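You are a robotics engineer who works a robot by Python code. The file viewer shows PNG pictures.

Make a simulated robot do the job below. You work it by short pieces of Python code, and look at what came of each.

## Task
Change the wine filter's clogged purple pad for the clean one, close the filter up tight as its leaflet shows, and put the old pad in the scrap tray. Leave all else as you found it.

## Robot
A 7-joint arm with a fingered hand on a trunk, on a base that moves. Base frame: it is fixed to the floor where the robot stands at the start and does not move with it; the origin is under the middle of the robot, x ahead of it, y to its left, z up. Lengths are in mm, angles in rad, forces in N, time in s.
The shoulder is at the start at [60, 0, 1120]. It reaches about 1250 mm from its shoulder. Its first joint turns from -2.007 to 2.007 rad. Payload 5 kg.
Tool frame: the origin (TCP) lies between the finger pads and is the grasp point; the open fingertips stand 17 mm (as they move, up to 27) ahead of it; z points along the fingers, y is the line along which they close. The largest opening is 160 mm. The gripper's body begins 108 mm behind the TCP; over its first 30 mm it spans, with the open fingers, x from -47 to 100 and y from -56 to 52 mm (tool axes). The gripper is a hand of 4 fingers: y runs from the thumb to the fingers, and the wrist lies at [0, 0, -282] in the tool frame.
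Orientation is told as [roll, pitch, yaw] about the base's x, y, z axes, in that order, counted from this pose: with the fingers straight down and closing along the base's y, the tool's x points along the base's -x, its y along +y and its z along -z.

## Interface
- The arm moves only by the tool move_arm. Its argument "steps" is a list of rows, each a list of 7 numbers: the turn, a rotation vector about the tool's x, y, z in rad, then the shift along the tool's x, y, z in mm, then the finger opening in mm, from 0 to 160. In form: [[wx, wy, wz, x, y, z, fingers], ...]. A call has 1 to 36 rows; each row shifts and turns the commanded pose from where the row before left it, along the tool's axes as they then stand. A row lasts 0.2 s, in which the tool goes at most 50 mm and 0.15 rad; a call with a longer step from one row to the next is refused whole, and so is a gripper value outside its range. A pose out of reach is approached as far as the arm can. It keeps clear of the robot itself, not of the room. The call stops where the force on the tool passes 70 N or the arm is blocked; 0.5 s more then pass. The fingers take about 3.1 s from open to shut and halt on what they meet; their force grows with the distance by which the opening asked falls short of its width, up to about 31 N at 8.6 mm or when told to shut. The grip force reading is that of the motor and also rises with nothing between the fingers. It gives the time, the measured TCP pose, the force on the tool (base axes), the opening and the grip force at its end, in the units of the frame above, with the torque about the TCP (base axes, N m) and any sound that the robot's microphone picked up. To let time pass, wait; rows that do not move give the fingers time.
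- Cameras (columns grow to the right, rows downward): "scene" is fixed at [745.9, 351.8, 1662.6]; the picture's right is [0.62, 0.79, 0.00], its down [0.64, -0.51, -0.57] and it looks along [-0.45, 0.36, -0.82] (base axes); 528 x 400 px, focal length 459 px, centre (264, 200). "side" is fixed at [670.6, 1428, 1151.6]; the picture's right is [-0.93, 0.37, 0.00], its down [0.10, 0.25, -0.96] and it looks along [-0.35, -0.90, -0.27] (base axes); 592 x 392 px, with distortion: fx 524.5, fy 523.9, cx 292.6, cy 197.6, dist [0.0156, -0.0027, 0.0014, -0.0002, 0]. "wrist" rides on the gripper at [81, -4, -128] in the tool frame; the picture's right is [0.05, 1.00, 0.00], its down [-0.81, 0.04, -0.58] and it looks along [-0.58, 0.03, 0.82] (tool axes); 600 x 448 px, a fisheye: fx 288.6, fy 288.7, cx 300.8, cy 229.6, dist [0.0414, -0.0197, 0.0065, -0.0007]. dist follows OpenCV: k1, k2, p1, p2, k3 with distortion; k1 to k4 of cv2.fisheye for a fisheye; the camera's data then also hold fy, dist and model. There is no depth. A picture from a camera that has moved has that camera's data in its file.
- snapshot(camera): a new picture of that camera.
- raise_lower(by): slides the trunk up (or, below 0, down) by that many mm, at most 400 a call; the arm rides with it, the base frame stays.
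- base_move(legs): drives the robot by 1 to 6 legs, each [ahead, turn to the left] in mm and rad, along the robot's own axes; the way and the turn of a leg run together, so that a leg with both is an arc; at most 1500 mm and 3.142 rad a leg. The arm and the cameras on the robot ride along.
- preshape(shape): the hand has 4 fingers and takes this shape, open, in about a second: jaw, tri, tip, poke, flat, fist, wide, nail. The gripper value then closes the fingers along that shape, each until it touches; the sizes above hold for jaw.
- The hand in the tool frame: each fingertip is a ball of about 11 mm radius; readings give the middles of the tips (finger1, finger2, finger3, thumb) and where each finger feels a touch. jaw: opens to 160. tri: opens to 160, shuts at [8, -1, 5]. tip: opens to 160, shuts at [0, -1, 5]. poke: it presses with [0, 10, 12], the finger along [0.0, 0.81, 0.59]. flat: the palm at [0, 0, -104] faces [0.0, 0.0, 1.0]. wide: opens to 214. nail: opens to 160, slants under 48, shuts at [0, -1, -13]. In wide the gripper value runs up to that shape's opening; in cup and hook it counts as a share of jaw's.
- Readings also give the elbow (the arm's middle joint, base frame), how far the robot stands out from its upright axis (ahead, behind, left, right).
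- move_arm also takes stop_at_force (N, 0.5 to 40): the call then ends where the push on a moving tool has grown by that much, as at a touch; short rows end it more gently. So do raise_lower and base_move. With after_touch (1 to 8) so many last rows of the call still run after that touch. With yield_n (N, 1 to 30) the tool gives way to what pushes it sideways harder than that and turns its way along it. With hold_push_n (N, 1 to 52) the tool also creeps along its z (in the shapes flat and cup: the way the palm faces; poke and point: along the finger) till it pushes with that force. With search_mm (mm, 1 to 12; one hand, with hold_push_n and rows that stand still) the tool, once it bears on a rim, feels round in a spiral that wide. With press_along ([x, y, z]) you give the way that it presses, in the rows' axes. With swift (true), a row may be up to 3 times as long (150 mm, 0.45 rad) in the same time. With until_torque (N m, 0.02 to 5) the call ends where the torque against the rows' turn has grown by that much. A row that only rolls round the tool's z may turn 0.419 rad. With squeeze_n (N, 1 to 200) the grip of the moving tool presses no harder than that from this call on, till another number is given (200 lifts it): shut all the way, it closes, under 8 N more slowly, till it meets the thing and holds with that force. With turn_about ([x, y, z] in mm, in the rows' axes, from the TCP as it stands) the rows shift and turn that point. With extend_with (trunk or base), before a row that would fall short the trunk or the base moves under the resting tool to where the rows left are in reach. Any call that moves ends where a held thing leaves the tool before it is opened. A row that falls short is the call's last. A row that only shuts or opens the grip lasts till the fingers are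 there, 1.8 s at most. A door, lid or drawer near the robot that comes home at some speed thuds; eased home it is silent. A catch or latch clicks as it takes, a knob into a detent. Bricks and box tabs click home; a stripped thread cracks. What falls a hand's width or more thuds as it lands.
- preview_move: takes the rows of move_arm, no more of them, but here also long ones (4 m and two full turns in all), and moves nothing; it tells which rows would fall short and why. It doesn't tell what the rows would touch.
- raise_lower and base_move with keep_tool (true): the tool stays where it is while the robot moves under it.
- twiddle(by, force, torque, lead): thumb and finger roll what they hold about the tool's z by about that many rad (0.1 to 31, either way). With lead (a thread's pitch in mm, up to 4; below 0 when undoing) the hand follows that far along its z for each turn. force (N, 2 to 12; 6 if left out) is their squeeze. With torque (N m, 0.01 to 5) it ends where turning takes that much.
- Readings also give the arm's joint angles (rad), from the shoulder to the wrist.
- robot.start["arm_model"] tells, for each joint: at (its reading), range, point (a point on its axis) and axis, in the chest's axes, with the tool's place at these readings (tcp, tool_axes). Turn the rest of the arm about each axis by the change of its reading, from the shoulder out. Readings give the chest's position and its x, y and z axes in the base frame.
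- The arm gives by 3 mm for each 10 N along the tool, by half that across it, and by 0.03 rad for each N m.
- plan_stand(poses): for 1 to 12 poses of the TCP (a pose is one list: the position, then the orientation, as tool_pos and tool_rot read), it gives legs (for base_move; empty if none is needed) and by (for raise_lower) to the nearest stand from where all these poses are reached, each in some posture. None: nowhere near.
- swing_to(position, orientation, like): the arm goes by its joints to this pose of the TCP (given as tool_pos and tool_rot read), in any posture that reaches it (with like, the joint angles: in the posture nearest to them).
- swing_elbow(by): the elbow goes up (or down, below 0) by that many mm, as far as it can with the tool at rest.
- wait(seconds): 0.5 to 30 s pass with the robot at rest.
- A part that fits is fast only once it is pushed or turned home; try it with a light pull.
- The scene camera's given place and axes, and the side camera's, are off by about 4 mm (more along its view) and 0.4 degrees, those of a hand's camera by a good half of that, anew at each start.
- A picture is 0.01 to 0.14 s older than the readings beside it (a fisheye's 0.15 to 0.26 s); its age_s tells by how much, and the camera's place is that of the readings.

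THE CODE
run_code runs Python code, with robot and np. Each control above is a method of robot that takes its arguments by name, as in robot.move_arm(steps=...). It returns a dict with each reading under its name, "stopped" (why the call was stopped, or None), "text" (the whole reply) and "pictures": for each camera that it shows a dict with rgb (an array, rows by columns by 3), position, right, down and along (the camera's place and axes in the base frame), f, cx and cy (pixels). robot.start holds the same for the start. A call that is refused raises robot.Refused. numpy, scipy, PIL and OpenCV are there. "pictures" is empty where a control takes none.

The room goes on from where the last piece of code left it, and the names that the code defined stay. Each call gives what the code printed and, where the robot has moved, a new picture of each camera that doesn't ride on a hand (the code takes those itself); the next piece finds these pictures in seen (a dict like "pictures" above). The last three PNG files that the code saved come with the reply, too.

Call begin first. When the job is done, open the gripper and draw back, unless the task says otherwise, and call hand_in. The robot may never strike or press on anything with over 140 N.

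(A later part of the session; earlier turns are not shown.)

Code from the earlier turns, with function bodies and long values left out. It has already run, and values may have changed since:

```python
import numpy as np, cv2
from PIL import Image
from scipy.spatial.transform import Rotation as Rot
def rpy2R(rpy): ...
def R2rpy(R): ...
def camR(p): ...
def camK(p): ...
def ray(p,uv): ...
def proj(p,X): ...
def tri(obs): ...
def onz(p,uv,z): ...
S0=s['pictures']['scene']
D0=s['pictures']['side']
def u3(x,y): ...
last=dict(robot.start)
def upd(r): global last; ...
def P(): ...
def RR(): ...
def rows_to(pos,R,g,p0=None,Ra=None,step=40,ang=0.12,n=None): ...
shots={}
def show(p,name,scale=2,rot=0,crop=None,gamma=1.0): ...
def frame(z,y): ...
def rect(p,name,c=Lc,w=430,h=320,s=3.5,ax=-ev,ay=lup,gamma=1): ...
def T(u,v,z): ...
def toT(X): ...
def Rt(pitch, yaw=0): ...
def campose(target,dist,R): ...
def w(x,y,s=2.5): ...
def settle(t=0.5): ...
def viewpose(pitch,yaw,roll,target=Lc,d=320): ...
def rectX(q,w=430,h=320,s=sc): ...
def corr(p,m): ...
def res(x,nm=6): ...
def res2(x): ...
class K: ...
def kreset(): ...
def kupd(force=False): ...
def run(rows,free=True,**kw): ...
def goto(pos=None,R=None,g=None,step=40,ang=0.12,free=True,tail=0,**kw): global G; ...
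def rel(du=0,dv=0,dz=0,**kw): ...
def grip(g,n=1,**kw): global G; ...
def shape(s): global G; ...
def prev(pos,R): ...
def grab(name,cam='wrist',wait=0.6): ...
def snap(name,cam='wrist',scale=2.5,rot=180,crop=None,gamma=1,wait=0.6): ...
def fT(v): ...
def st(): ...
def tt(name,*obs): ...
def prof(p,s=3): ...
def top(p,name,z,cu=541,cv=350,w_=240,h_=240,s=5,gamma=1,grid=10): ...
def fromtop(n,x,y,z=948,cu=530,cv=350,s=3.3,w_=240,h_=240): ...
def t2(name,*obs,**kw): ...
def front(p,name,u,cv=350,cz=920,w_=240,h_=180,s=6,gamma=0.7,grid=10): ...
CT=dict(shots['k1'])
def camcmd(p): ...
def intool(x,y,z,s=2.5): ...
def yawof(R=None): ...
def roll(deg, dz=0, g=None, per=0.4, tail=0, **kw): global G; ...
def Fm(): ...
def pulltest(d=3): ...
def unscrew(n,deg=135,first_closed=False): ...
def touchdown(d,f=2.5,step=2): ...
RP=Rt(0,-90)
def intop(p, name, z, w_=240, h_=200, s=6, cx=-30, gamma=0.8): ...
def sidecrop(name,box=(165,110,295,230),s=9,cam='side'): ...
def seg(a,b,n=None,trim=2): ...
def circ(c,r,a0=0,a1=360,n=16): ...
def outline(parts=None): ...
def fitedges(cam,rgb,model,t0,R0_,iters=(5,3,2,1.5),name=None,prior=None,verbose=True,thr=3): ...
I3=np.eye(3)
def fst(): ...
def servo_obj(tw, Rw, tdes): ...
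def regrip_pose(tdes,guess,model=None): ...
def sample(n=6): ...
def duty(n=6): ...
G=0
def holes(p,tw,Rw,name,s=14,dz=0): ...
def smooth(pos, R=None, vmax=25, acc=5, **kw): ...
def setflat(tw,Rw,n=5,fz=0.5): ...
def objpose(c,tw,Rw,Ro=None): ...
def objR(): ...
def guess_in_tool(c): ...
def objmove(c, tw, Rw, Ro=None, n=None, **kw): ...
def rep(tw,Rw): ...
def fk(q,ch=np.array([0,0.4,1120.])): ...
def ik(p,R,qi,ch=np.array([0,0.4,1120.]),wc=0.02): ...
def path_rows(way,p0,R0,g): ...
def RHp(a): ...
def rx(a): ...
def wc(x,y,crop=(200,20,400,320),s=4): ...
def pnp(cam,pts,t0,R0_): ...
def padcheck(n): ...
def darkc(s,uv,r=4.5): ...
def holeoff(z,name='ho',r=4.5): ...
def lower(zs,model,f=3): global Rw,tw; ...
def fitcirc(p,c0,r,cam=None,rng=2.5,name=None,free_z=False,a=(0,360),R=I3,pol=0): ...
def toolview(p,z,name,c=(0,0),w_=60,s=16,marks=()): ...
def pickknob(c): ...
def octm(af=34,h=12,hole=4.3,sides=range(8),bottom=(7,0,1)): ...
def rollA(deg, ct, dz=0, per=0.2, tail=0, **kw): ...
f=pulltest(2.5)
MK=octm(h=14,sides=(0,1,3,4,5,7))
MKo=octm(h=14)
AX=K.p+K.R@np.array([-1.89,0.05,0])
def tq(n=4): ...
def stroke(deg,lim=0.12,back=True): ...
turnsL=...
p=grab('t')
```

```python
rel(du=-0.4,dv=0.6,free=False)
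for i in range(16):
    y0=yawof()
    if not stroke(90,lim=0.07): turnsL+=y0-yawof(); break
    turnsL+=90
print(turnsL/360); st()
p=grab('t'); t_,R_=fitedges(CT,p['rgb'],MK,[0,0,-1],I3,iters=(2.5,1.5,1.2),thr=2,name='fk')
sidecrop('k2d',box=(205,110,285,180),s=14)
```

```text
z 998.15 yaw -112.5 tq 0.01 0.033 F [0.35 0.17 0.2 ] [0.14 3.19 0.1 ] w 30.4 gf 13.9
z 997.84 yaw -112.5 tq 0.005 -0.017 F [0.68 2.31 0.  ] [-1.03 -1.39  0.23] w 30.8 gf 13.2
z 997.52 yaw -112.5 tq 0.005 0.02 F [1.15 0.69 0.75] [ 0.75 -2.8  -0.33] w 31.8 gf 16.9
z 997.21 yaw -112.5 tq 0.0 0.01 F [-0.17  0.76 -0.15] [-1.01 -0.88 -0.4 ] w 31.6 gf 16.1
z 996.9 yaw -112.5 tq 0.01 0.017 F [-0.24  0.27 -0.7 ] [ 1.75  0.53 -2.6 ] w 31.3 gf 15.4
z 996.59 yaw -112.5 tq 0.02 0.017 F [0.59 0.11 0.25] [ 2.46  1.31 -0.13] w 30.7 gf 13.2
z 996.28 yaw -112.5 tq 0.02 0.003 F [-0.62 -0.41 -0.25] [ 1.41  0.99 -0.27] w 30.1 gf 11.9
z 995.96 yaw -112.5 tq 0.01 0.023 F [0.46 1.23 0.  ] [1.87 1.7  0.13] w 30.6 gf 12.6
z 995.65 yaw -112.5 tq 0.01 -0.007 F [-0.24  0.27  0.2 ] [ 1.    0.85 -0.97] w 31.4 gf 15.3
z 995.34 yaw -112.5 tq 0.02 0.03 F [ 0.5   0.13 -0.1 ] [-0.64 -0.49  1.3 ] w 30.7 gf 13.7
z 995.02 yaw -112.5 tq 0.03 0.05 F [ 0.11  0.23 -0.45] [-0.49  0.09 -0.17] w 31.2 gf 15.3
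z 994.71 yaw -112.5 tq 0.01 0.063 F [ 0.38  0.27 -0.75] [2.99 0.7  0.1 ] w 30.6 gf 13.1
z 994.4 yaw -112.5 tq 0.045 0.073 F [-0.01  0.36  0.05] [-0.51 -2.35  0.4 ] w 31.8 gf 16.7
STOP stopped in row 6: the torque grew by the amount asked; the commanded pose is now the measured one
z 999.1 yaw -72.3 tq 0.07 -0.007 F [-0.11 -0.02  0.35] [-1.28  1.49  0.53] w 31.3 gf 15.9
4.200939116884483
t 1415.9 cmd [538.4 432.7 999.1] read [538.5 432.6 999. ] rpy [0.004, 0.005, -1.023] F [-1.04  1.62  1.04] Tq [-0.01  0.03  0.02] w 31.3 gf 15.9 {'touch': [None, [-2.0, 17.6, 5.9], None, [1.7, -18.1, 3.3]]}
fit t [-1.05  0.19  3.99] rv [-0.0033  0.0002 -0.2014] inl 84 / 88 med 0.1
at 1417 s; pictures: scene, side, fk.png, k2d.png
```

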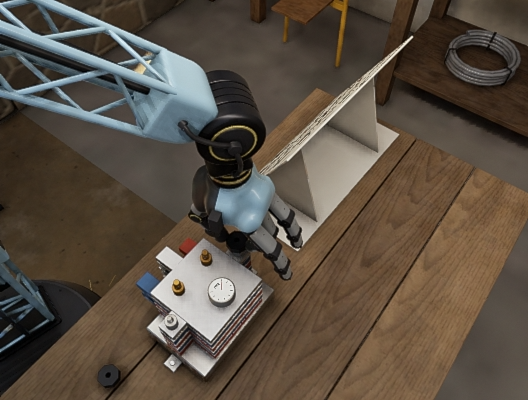

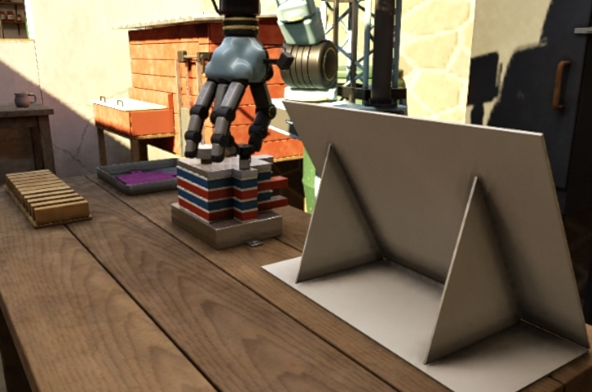

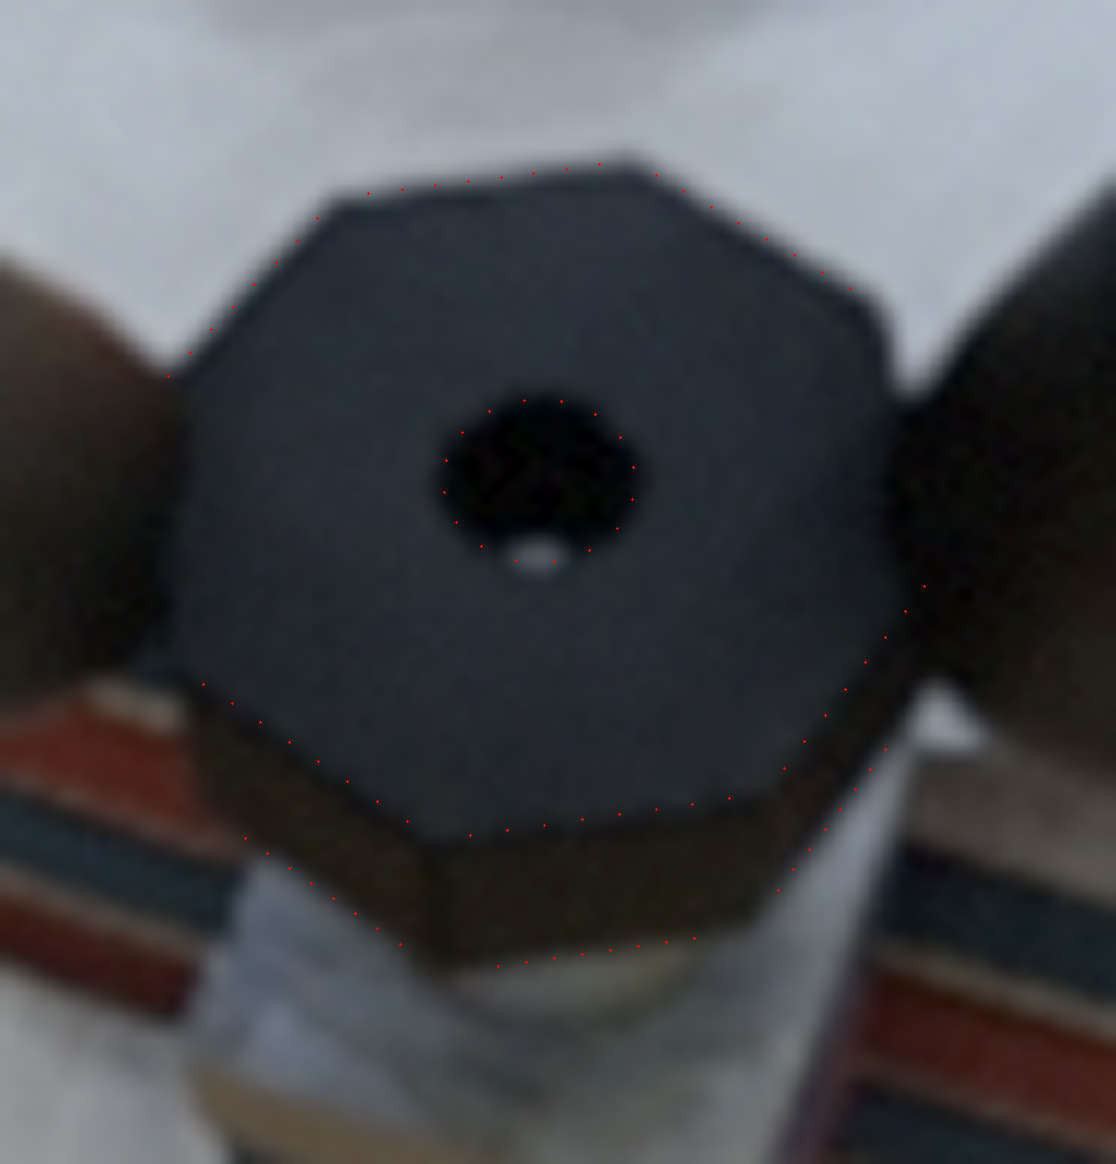

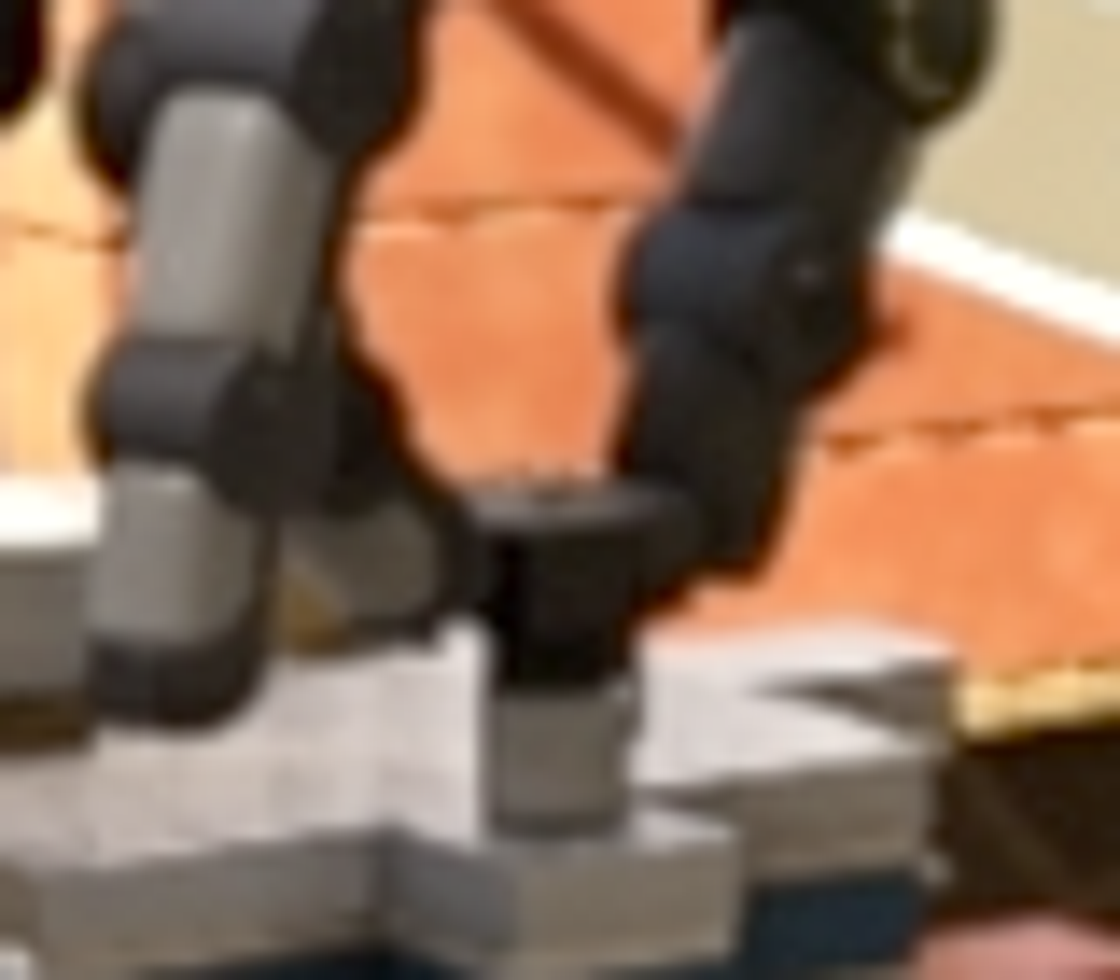

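```python
grip(46); p=grab('t'); t_,R_=fitedges(CT,p['rgb'],MKo,t_,R_,iters=(2.5,1.5,1.2),thr=2); print('knobL',toT(K.p+K.R@t_),'flat yaw',yawof(K.R@R_)%45)
rel(dz=20,step=5,stop_at_force=4); smooth(T(539,425,1050),vmax=20,acc=6); grip(48)
smooth(T(490,200,1040),Rt(0,-135),vmax=40,acc=6)
smooth(T(470.9,153.5,1000),Rt(0,-180),vmax=35,acc=6)
smooth(T(470.9,153.5,866),vmax=35,acc=6)
p=grab('k3'); t_,R_=fitedges(CT,p['rgb'],MKo,[0,-1,K.p[2]-844],I3,iters=(4,2.5,1.5,1.2),thr=2)
c,r_,n=fitcirc(p,[t_[0],t_[1],K.p[2]-844],4.2,rng=2,pol=1); print(c,r_,n,toT(K.p+K.R@c)); toolview(p,c[2],'tv2',marks=[(c[:2],r_),(c[:2],17)],s=14)
```

```text
fit t [-0.62 -0.01  3.7 ] rv [ 0.0035  0.0004 -0.2006] inl 93 / 104 med 0.1
knobL [538.6 432.2 995.4] flat yaw 29.155212870979256
fit t [ 1.64 -1.   20.06] rv [-0.0061 -0.0006 -0.0248] inl 94 / 104 med 0.19
[ 0.92 -0.96 21.97] 4.3 42 [471.5 154.6 844. ]
at 1433 s; pictures: scene, side, tv2.png
```

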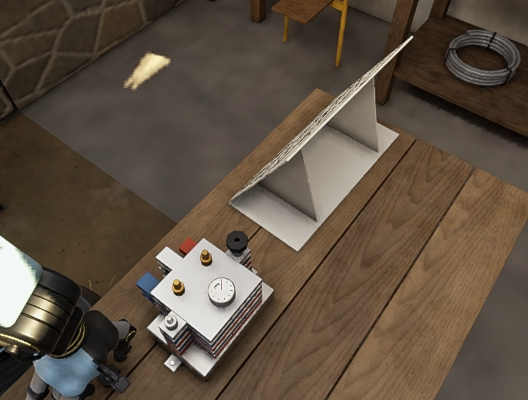

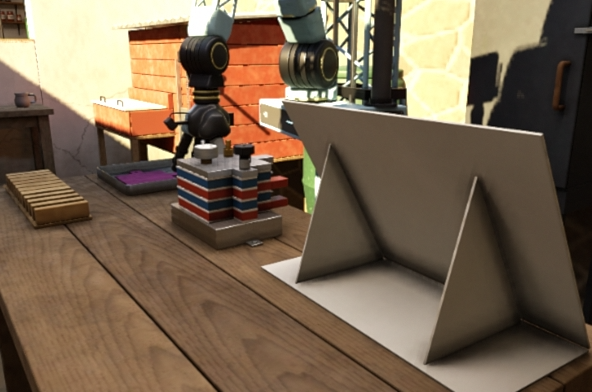

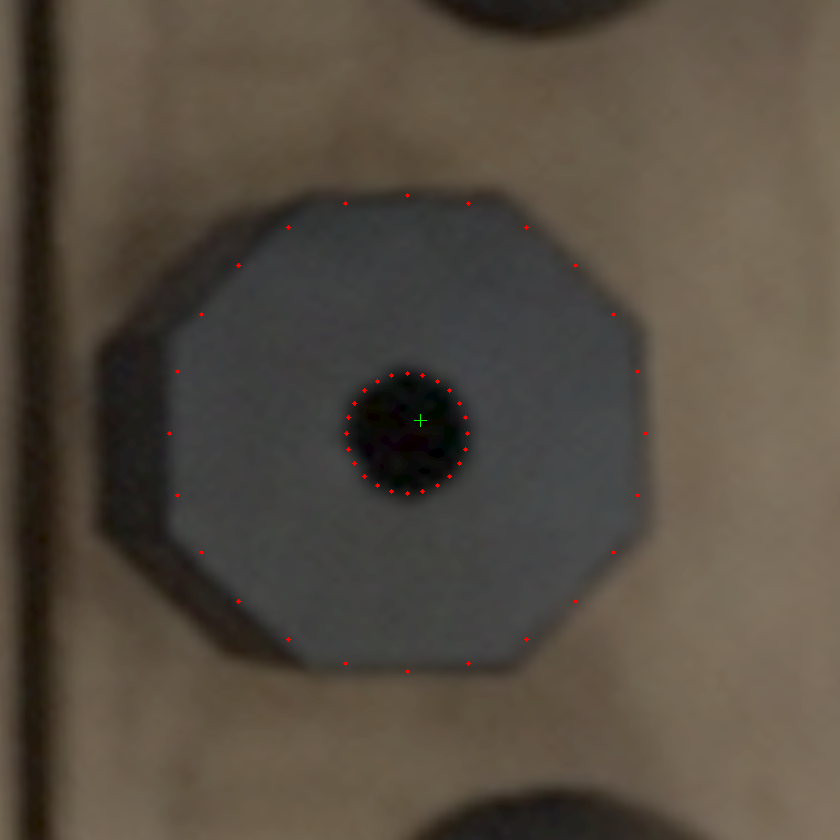

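```python
cw=K.p+K.R@c; goto(K.p,K.R@Rot.from_rotvec([0,0,-0.025]).as_matrix()); c=guess_in_tool(cw)
cs=pickknob(c)
smooth(T(471,153.5,1030),vmax=30,acc=5)
smooth(T(538.5,244,1030),RP,vmax=35,acc=5)
goto(T(538.5,244,1012),step=6,stop_at_force=3)
p=grab('k4'); g=guess_in_tool(T(538.5,268.6,983.3)); c,r_,n=fitcirc(p,g,3.1,rng=1.5); print(g,c,r_,n,toT(K.p+K.R@c))
g=guess_in_tool(T(538.5,268.6,973)); c2,r2,n=fitcirc(p,g,10,rng=1.5); print(g,c2,r2,n,toT(K.p+K.R@c2))
cs,rs,n=fitcirc(p,cs,4.2,rng=1,pol=1); print(cs,rs,n)
t_,R_=fitedges(CT,p['rgb'],MK,cs,I3,iters=(2.5,1.5,1.2),thr=2)
toolview(p,c[2],'tv',marks=[(c[:2],r_)],s=12,w_=80,c=(5,0)); 
```

```text
[-1.21 -1.06 -0.85] 4.24 46
t 1436.4 cmd [471.9 154.2 843.2] read [471.9 154.7 843.4] rpy [0.0, -0.001, -2.872] F [-0.15 -0.14  0.29] Tq [ 0.02  0.   -0.02] w 47.0 gf 0.1 {}
cmd 27 w 31.6 gf 16.2 F [-0.23  0.07 -0.25] tips [[104.3, -0.3], [25.0, 6.1], [104.0, 1.3], [-26.9, 2.7]] touch [None, [17.5, 5.8], None, [-17.3, 4.1]]
[-0.56  0.25 -0.85] 4.36 37
[24.49859679  0.05334696 28.64150536] [26.01  0.46 28.64] 3.86 33 [538.9 270.1 983.3]
[24.51261409  0.04373996 38.94149134] [23.27  0.47 38.94] 9.94 37 [538.9 267.4 973. ]
[-0.64  0.28 -0.85] 4.18 45
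fit t [-0.5   0.31 -0.95] rv [0.0121 0.0036 0.0056] inl 85 / 88 med 0.1
at 1452 s; pictures: scene, side, tvk.png, tv.png
```

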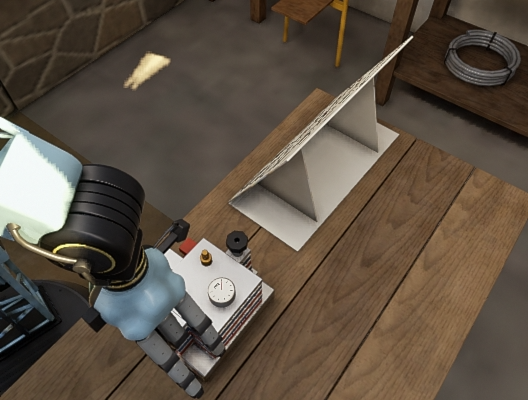

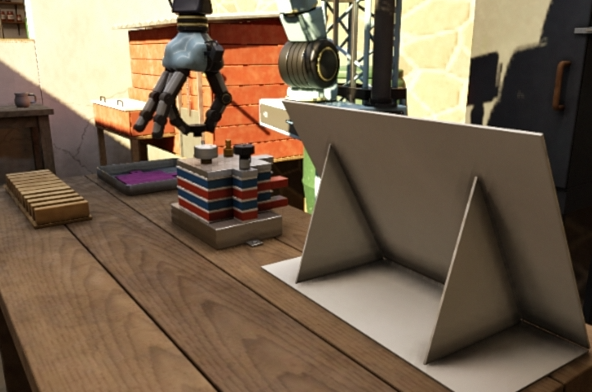

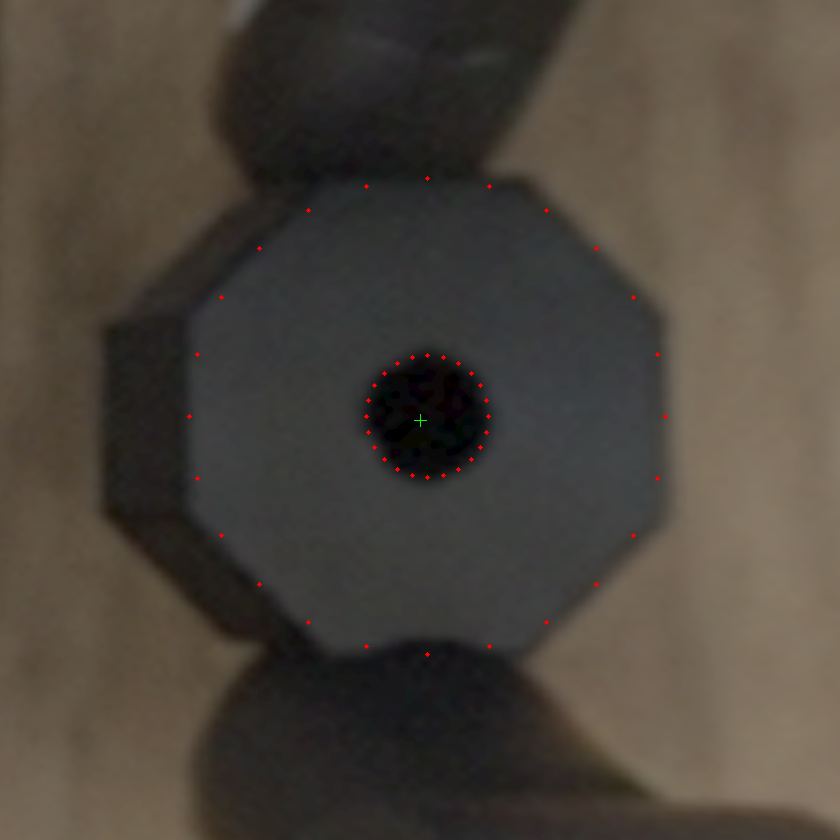

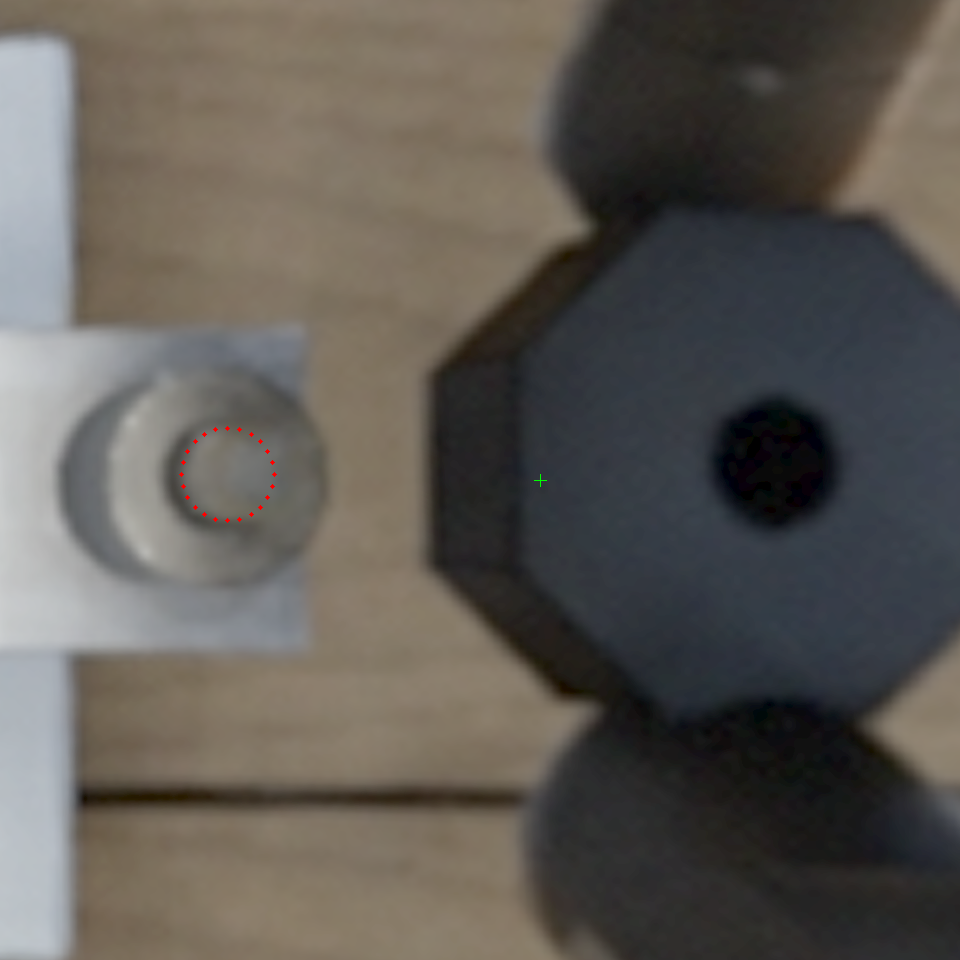

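```python
p1=shots['k1']; kp,kr=p1['tool']; g=kr.T@(T(538.5,432.3,973)-kp); c2,r2,n=fitcirc(p1,g,10,rng=1.5); print('left ring as check',toT(kp+kr@c2),r2,n)
goto(T(538.6,268.7,1012),RP,step=6,tail=2)
r=rel(dz=-13,step=0.8,stop_at_force=2); settle(0.5); st()
p=grab('t',wait=0); t_,R_=fitedges(CT,p['rgb'],MK,[-0.5,0.3,-0.9],I3,iters=(2.5,1.5,1.2),thr=2)
```

```text
left ring as check [538.5 431.8 973. ] 9.77 29
STOP stopped in row 17: the force on the tool changed by as much as was asked; the commanded pose now lies on the row's line, as far along as the tool got
t 1458.0 cmd [ 539.1  268.7 1000. ] read [ 539.1  268.7 1000. ] rpy [-0.003, 0.003, -1.332] F [-0.06 -1.62 -1.1 ] Tq [-0.   -0.06  0.01] w 31.6 gf 16.2 {'touch': [None, [0.5, 18.1, 6.3], None, [-0.3, -17.5, 2.6]]}
fit t [-0.67  0.22 -0.85] rv [0.006  0.0058 0.0027] inl 87 / 88 med 0.1
at 1458 s; pictures: scene, side
```

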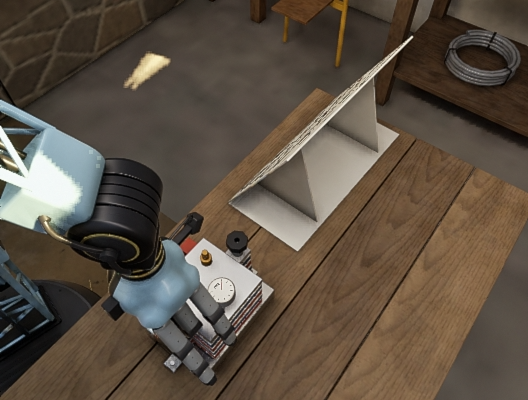

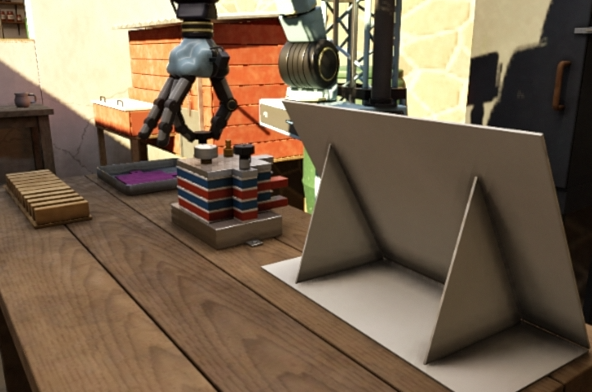

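```python
rel(dv=-0.4,dz=-1.0,free=False); settle(0.5); st()
r=rollA(-135,(-0.6,0.2),dz=0,tail=3,until_torque=0.12); st(); print(yawof())
f=pulltest(2.5); print('pull',f); st()
turnsR=135
if f<-2 and not r['stopped']:
    grip(44); AX=K.p+K.R@np.array([-0.6,0.2,0]); print(toT(AX))
    goto(T(*toT(AX)[:2],998.6),free=False); roll(135)
    p=grab('t'); t_,R_=fitedges(CT,p['rgb'],MKo,[0,0,-1],I3,iters=(2.5,1.5,1.2),thr=2); st()
    def stroke(deg,lim=0.12,back=True):
        grip(27); t0,F0=tq(2)
        r=roll(-deg,per=0.2,until_torque=lim)
        t1,F1=tq(3); print('z',K.p[2].round(2),P()[2],'yaw',round(yawof(),1),'tq',t0,t1,'F',F0,F1,'w',last['gripper_width'],'gf',last['grasp_force'])
        if r['stopped']: return False
        if back: grip(44); run([[0,0,0,0,0,round(1.25*deg/360,1),float(G)]],free=False); roll(deg)
        return True
    for i in range(4):
        if not stroke(135): break
        turnsR+=135
    p=grab('t'); t_,R_=fitedges(CT,p['rgb'],MKo,[0,0,-1],I3,iters=(2.5,1.5,1.2),thr=2); st()
```

```text
t 1459.0 cmd [539.1 268.3 999. ] read [539.3 268.6 999.9] rpy [-0.003, 0.003, -1.332] F [-2.22  0.89  0.2 ] Tq [ 0.02 -0.03  0.01] w 31.7 gf 16.6 {'touch': [None, [-0.3, 17.5, 5.7], None, [0.2, -17.8, 4.0]]}
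t 1462.4 cmd [539.9 267.5 999. ] read [538.4 268.1 998.7] rpy [-0.001, -0.005, 2.596] F [-2.66  1.67  1.19] Tq [-0.    0.02  0.04] w 31.4 gf 16.1 {'touch': [None, [-0.2, 17.2, 6.4], None, [0.5, -17.6, 3.5]]}
134.72945619991552
pull -3.08
t 1463.9 cmd [539.9 267.5 999. ] read [538.5 268.2 998.8] rpy [0.001, -0.005, 2.594] F [-2.48  1.65  0.3 ] Tq [-0.07  0.04  0.04] w 31.4 gf 15.7 {'touch': [None, [0.1, 18.0, 5.5], None, [-0.1, -17.3, 4.2]]}
[539.3 267.7 999. ]
fit t [-0.11 -0.13 -2.47] rv [-0.0031  0.0119  0.0082] inl 97 / 104 med 0.18
t 1468.2 cmd [539.3 267.7 998.6] read [538.9 267.8 998.9] rpy [0.0, 0.0, -1.328] F [-0.09 -0.41 -0.48] Tq [-0.01 -0.01  0.01] w 44.6 gf 0.1 {}
z 998.6 998.2 yaw 134.7 tq -0.025 0.023 F [-0.12 -0.28 -0.25] [-1.57 -0.5   0.13] w 30.5 gf 13.0
z 998.1 997.0 yaw 134.7 tq 0.0 0.043 F [ 0.66 -0.47 -0.15] [-2.74  1.95 -0.23] w 30.8 gf 13.6
z 997.6 995.9 yaw 134.7 tq 0.005 0.027 F [ 0.69 -0.12 -0.35] [-2.04  0.78  0.23] w 31.6 gf 15.9
z 997.1 997.2 yaw 134.7 tq -0.015 0.05 F [2.1  1.18 0.25] [-2.42  1.05 -0.17] w 30.8 gf 14.1
fit t [ 0.12  0.64 -2.21] rv [ 0.0013  0.0107 -0.0167] inl 100 / 104 med 0.11
t 1508.9 cmd [539.3 267.7 996.6] read [537.9 267.7 996.6] rpy [-0.002, -0.001, -1.329] F [-0.28  0.02 -0.09] Tq [-0.02  0.01 -0.02] w 44.9 gf 0.1 {}
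at 1509 s; pictures: scene, side
```

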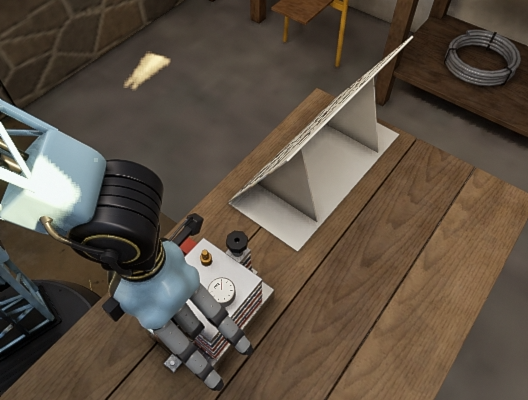

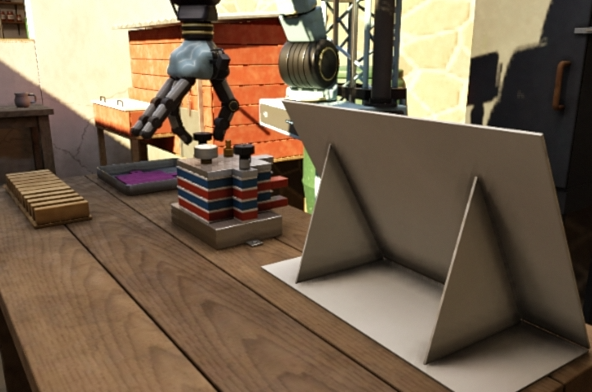

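```python
rel(du=-0.2,dv=0.3,free=False)
for i in range(9):
    y0=yawof()
    if not stroke(135,lim=0.07): turnsR+=(y0-yawof())%360; break
    turnsR+=135
print(turnsR/360); st()
p=grab('t'); t_,R_=fitedges(CT,p['rgb'],MK,[0,0,-1],I3,iters=(2.5,1.5,1.2),thr=2,name='fk'); print('knobR',toT(K.p+K.R@t_),'flat yaw',yawof(K.R@R_)%45)
```

```text
z 996.6 995.8 yaw 134.7 tq 0.01 0.007 F [1.16 0.33 0.  ] [-2.49  0.62 -0.43] w 31.5 gf 16.7
z 996.1 995.8 yaw 134.7 tq 0.005 0.027 F [1.66 0.67 0.4 ] [ 0.33  2.29 -0.07] w 31.2 gf 15.3
z 995.6 994.1 yaw 134.7 tq -0.005 0.027 F [ 1.78  1.57 -0.35] [ 2.02  1.77 -0.23] w 31.4 gf 15.9
z 995.1 994.1 yaw 134.7 tq 0.0 0.053 F [-0.06  0.17  0.1 ] [1.57 2.29 0.83] w 31.1 gf 15.5
z 994.6 993.1 yaw 134.7 tq 0.005 0.083 F [ 1.63 -0.09 -0.45] [ 0.05 -0.36 -0.63] w 31.3 gf 15.8
STOP stopped in row 11: the torque grew by the amount asked; the commanded pose is now the measured one
z 992.8 992.7 yaw 167.8 tq 0.05 0.0 F [ 1.98  0.08 -0.3 ] [ 2.36 -0.17  0.4 ] w 30.8 gf 14.1
4.033138076157118
t 1566.6 cmd [538.5 268.7 992.8] read [538.4 268.7 992.7] rpy [0.0, -0.005, -3.109] F [ 2.17  0.08 -0.43] Tq [-0.02 -0.03  0.  ] w 30.8 gf 14.1 {'touch': [None, [-1.7, 18.3, 6.1], None, [1.8, -19.3, 4.0]]}
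fit t [-0.36 -0.14 -2.93] rv [-0.0096  0.0003 -0.1969] inl 79 / 88 med 0.17
knobR [538.2 268.9 995.7] flat yaw 44.08509755565288
at 1567 s; pictures: scene, side, fk.png
```

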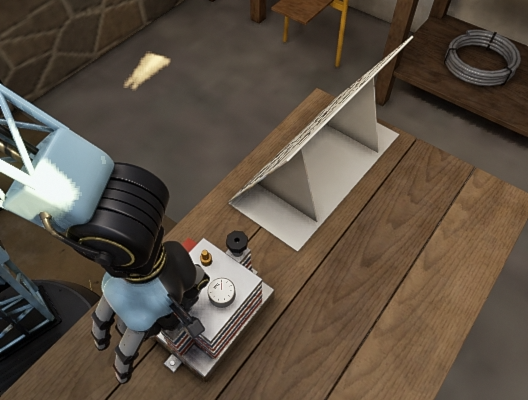

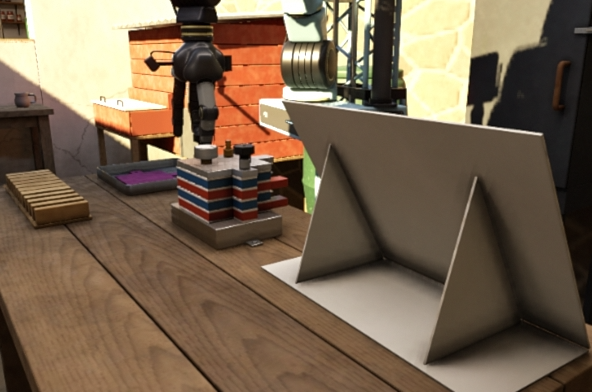

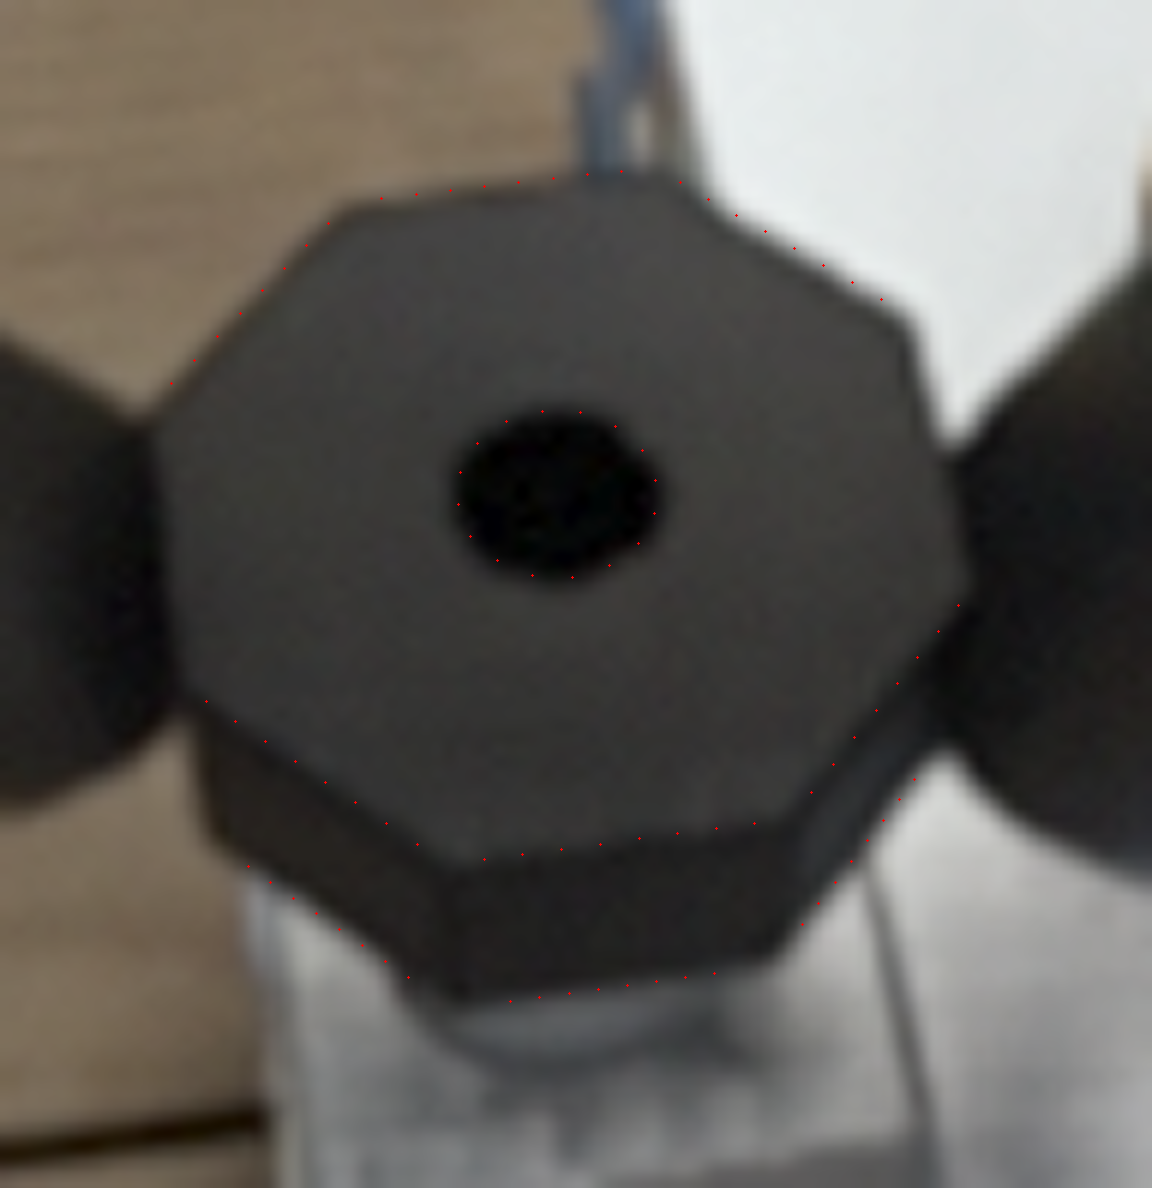

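```python
grip(44); goto(T(538.6,268.5,994.0),free=False); roll((-91-yawof())%360)
p=grab('t'); t_,R_=fitedges(CT,p['rgb'],MKo,[0,0,-1.7],I3,iters=(2.5,1.5,1.2),thr=2); st()
grip(25); settle(0.5); fst()
def tighten(n,step=10,lim=0.2):
    global t_,R_
    for i in range(n):
        r=roll(-step,per=0.09,tail=1)
        t1,F1=tq(4); p=grab('t',wait=0); t_,R_=fitedges(CT,p['rgb'],MK,t_,R_,iters=(4,2.5,1.5,1.2),thr=2,verbose=False)
        print('hand',round(yawof(RR()),1),'knob',round(yawof(RR()@R_),1),'slip',Rot.from_matrix(R_).as_rotvec()[2].round(3),'tq',t1,'F',F1,'w',last['gripper_width'],'gf',last['grasp_force'])
        if r['stopped'] or t1>lim: break
tighten(9)
```

```text
fit t [-0.48  0.43 -2.16] rv [-0.0037  0.0125 -0.0007] inl 97 / 104 med 0.15
t 1571.5 cmd [538.6 268.5 994. ] read [539.9 268.4 994. ] rpy [-0.004, -0.002, -1.339] F [-0.16 -0.1  -0.44] Tq [-0.02  0.01 -0.01] w 43.9 gf 0.0 {}
cmd 25 w 30.4 gf 19.7 F [ 1.96  1.01 -0.05] tips [[100.1, 2.9], [24.9, 5.5], [100.0, 2.5], [-27.1, 3.1]] touch [None, [17.1, 5.7], None, [-17.7, 3.3]]
hand -99.8 knob -91.5 slip -0.145 tq 0.545 F [ 2.62 -0.14  0.1 ] w 30.4 gf 19.7
at 1575 s; pictures: scene, side
```

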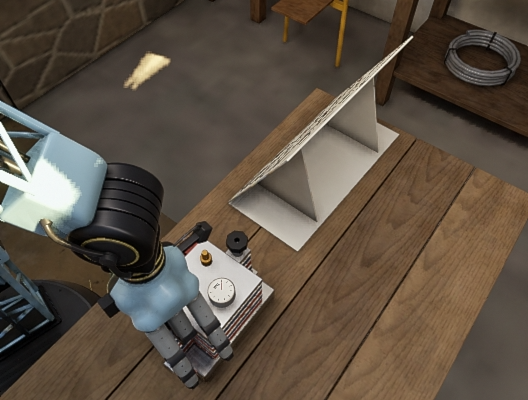

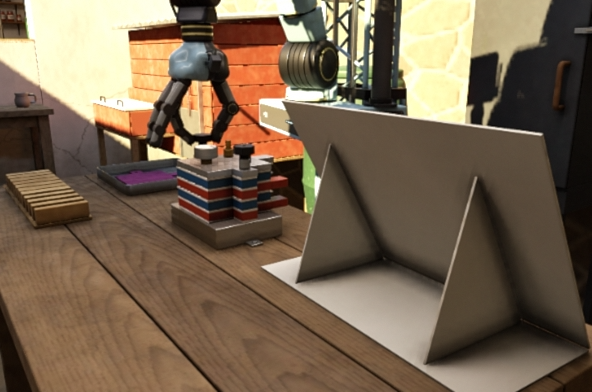

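```python
roll(8,per=0.09,tail=1); print(tq(3)); grip(46)
p=grab('t'); t_,R_=fitedges(CT,p['rgb'],MKo,[0,0,-1.7],I3,iters=(4,2.5,1.5,1.2),thr=2); print('knobR',toT(K.p+K.R@t_),'flat yaw',yawof(RR()@R_)%45)
rel(dz=20,step=5,stop_at_force=4); smooth(T(538.5,275,1045),vmax=20,acc=6)
smooth(T(538.5,432.4,1045),Rt(0,-60.8),vmax=35,acc=6)
goto(T(538.5,432.4,1008),step=10)
p=grab('t'); t_,R_=fitedges(CT,p['rgb'],MKo,[0,0,12.5],I3,iters=(4,2.5,1.5,1.2),thr=2); print('knobL',toT(K.p+K.R@t_),'flat yaw',yawof(RR()@R_)%45)
goto(T(538.5,432.4,994),step=3,stop_at_force=3)
p=grab('t'); t_,R_=fitedges(CT,p['rgb'],MKo,[0,0,-1.5],I3,iters=(4,2.5,1.5,1.2),thr=2); print('knobL',toT(K.p+K.R@t_),'flat yaw',yawof(RR()@R_)%45)
goto(K.p+K.R@np.array([t_[0]+0.3,t_[1],0]),free=False)
grip(25); settle(0.5); fst()
tighten(10,step=4,lim=0.35)
```

```text
(-0.053, array([1.82, 1.54, 0.  ]))
fit t [ 0.54  0.64 -1.82] rv [-0.0076  0.0153 -0.0525] inl 99 / 104 med 0.17
knobR [539.3 269.  995.8] flat yaw 44.92469353740276
fit t [-0.44  0.81 13.28] rv [-0.0088  0.0112  0.0037] inl 81 / 104 med 0.11
knobL [539.  432.6 995.1] flat yaw 29.081836815829455
fit t [-0.45 -0.53 -2.11] rv [-0.0062  0.0004 -0.0008] inl 93 / 104 med 0.1
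knobL [538.3 431.9 995.9] flat yaw 29.339713131673598
cmd 25 w 30.6 gf 22.4 F [-0.69 -0.97  0.1 ] tips [[99.1, 3.3], [24.2, 5.8], [95.2, 4.3], [-27.0, 3.8]] touch [None, [16.9, 5.9], None, [-18.3, 4.6]]
hand -64.0 knob -62.1 slip -0.033 tq 0.163 F [ 1.67  0.72 -0.45] w 30.7 gf 19.7
hand -67.6 knob -63.1 slip -0.079 tq 0.448 F [ 1.56  0.67 -0.05] w 30.7 gf 20.0
at 1595 s; pictures: scene, side
```

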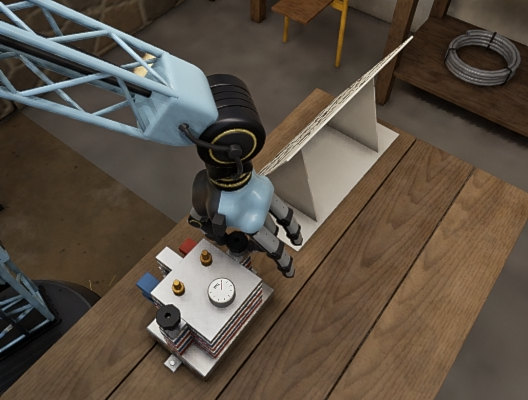

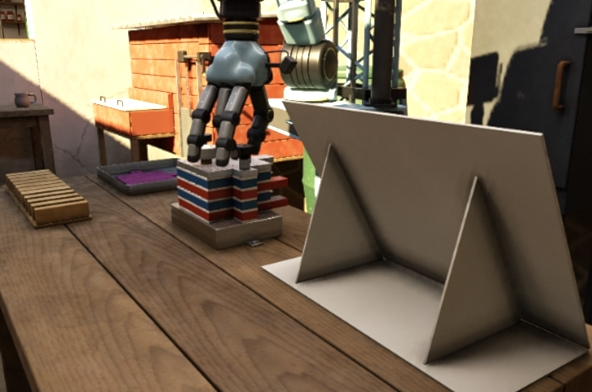

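```python
grip(46)
p=grab('t'); t_,R_=fitedges(CT,p['rgb'],MKo,t_,R_,iters=(4,2.5,1.5,1.2),thr=2); print('knobL',toT(K.p+K.R@t_),'flat yaw',yawof(RR()@R_)%45)
rel(dz=20,step=5,stop_at_force=4); smooth(T(538.5,425,1045),vmax=20,acc=6)
smooth(T(538.7,268.6,1045),Rt(0,-135),vmax=35,acc=6)
goto(T(538.7,268.6,1008),step=10)
goto(T(538.7,268.6,994),step=3,stop_at_force=3)
p=grab('t'); t_,R_=fitedges(CT,p['rgb'],MKo,[0,0,-1.5],I3,iters=(4,2.5,1.5,1.2),thr=2); print('knobR',toT(K.p+K.R@t_),'flat yaw',yawof(RR()@R_)%45)
goto(K.p+K.R@np.array([t_[0]+0.3,t_[1],0]),free=False)
grip(25); settle(0.5); fst()
tighten(8,step=3,lim=0.3)
grip(46)
p=grab('t'); t_,R_=fitedges(CT,p['rgb'],MKo,t_,R_,iters=(4,2.5,1.5,1.2),thr=2); print('knobR',toT(K.p+K.R@t_),'flat yaw',yawof(RR()@R_)%45)
rel(dz=20,step=5,stop_at_force=4); smooth(T(538.5,262,1070),vmax=20,acc=6)
```

```text
fit t [-0.49  0.5  -1.15] rv [-0.0032  0.0012 -0.104 ] inl 91 / 104 med 0.1
knobL [538.8 431.9 994.9] flat yaw 27.686377047610307
fit t [-0.47 -0.02 -2.16] rv [0.0008 0.0086 0.0062] inl 98 / 104 med 0.11
knobR [538.4 268.1 996.2] flat yaw 44.74234725410096
cmd 25 w 31.9 gf 26.1 F [-0.21  0.07 -0.29] tips [[97.5, 2.4], [24.6, 5.3], [97.0, 3.3], [-26.7, 2.9]] touch [None, [17.5, 6.5], None, [-17.8, 2.7]]
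hand -137.4 knob -136.4 slip -0.017 tq 0.148 F [ 2.1   1.28 -0.08] w 32.0 gf 25.8
hand -140.2 knob -136.7 slip -0.06 tq 0.427 F [-0.25 -1.3   0.15] w 32.0 gf 25.6
fit t [-0.62  0.54 -2.09] rv [ 0.006   0.0118 -0.086 ] inl 92 / 104 med 0.11
knobR [538.4 267.5 996.2] flat yaw 43.8951944007226
at 1619 s; pictures: scene, side
```

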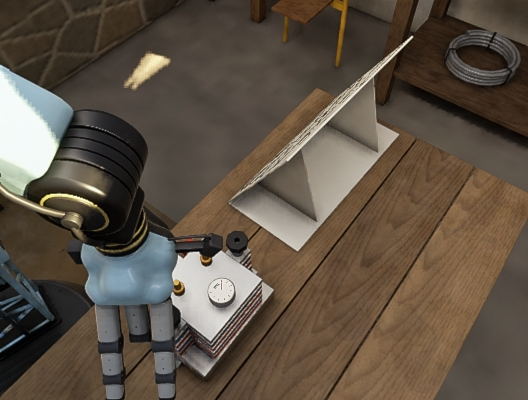

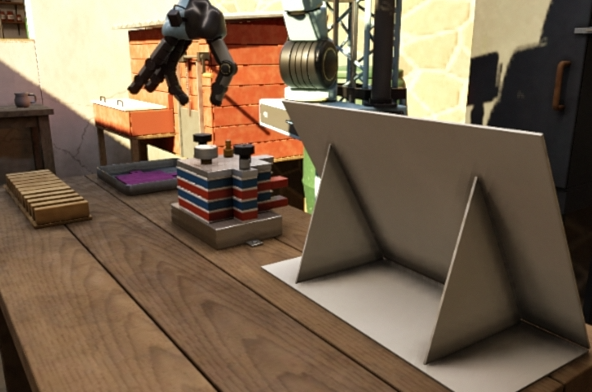

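```python
smooth(T(560,100,1130),Rt(0,-60),vmax=40,acc=6)
shape('jaw')
smooth(T(600,-60,1130),Rt(0,0),vmax=40,acc=6)
p=snap('end_w',gamma=0.8)
s=grab('end_s','scene',wait=0); d=grab('end_d','side',wait=0)
def cmp(a,b,box,sc,name):
    ims=[cv2.resize((255*(q['rgb'][box[1]:box[3],box[0]:box[2]]/255.)**0.7).astype(np.uint8),None,fx=sc,fy=sc,interpolation=cv2.INTER_CUBIC) for q in(a,b)]
    Image.fromarray(np.hstack(ims)).save(name+'.png')
cmp(S0,s,(130,215,285,385),5,'cmp_s'); cmp(D0,d,(165,120,295,255),6,'cmp_d')
```

```text
at 1630 s; pictures: scene, side, end_w.png, cmp_s.png, cmp_d.png
```

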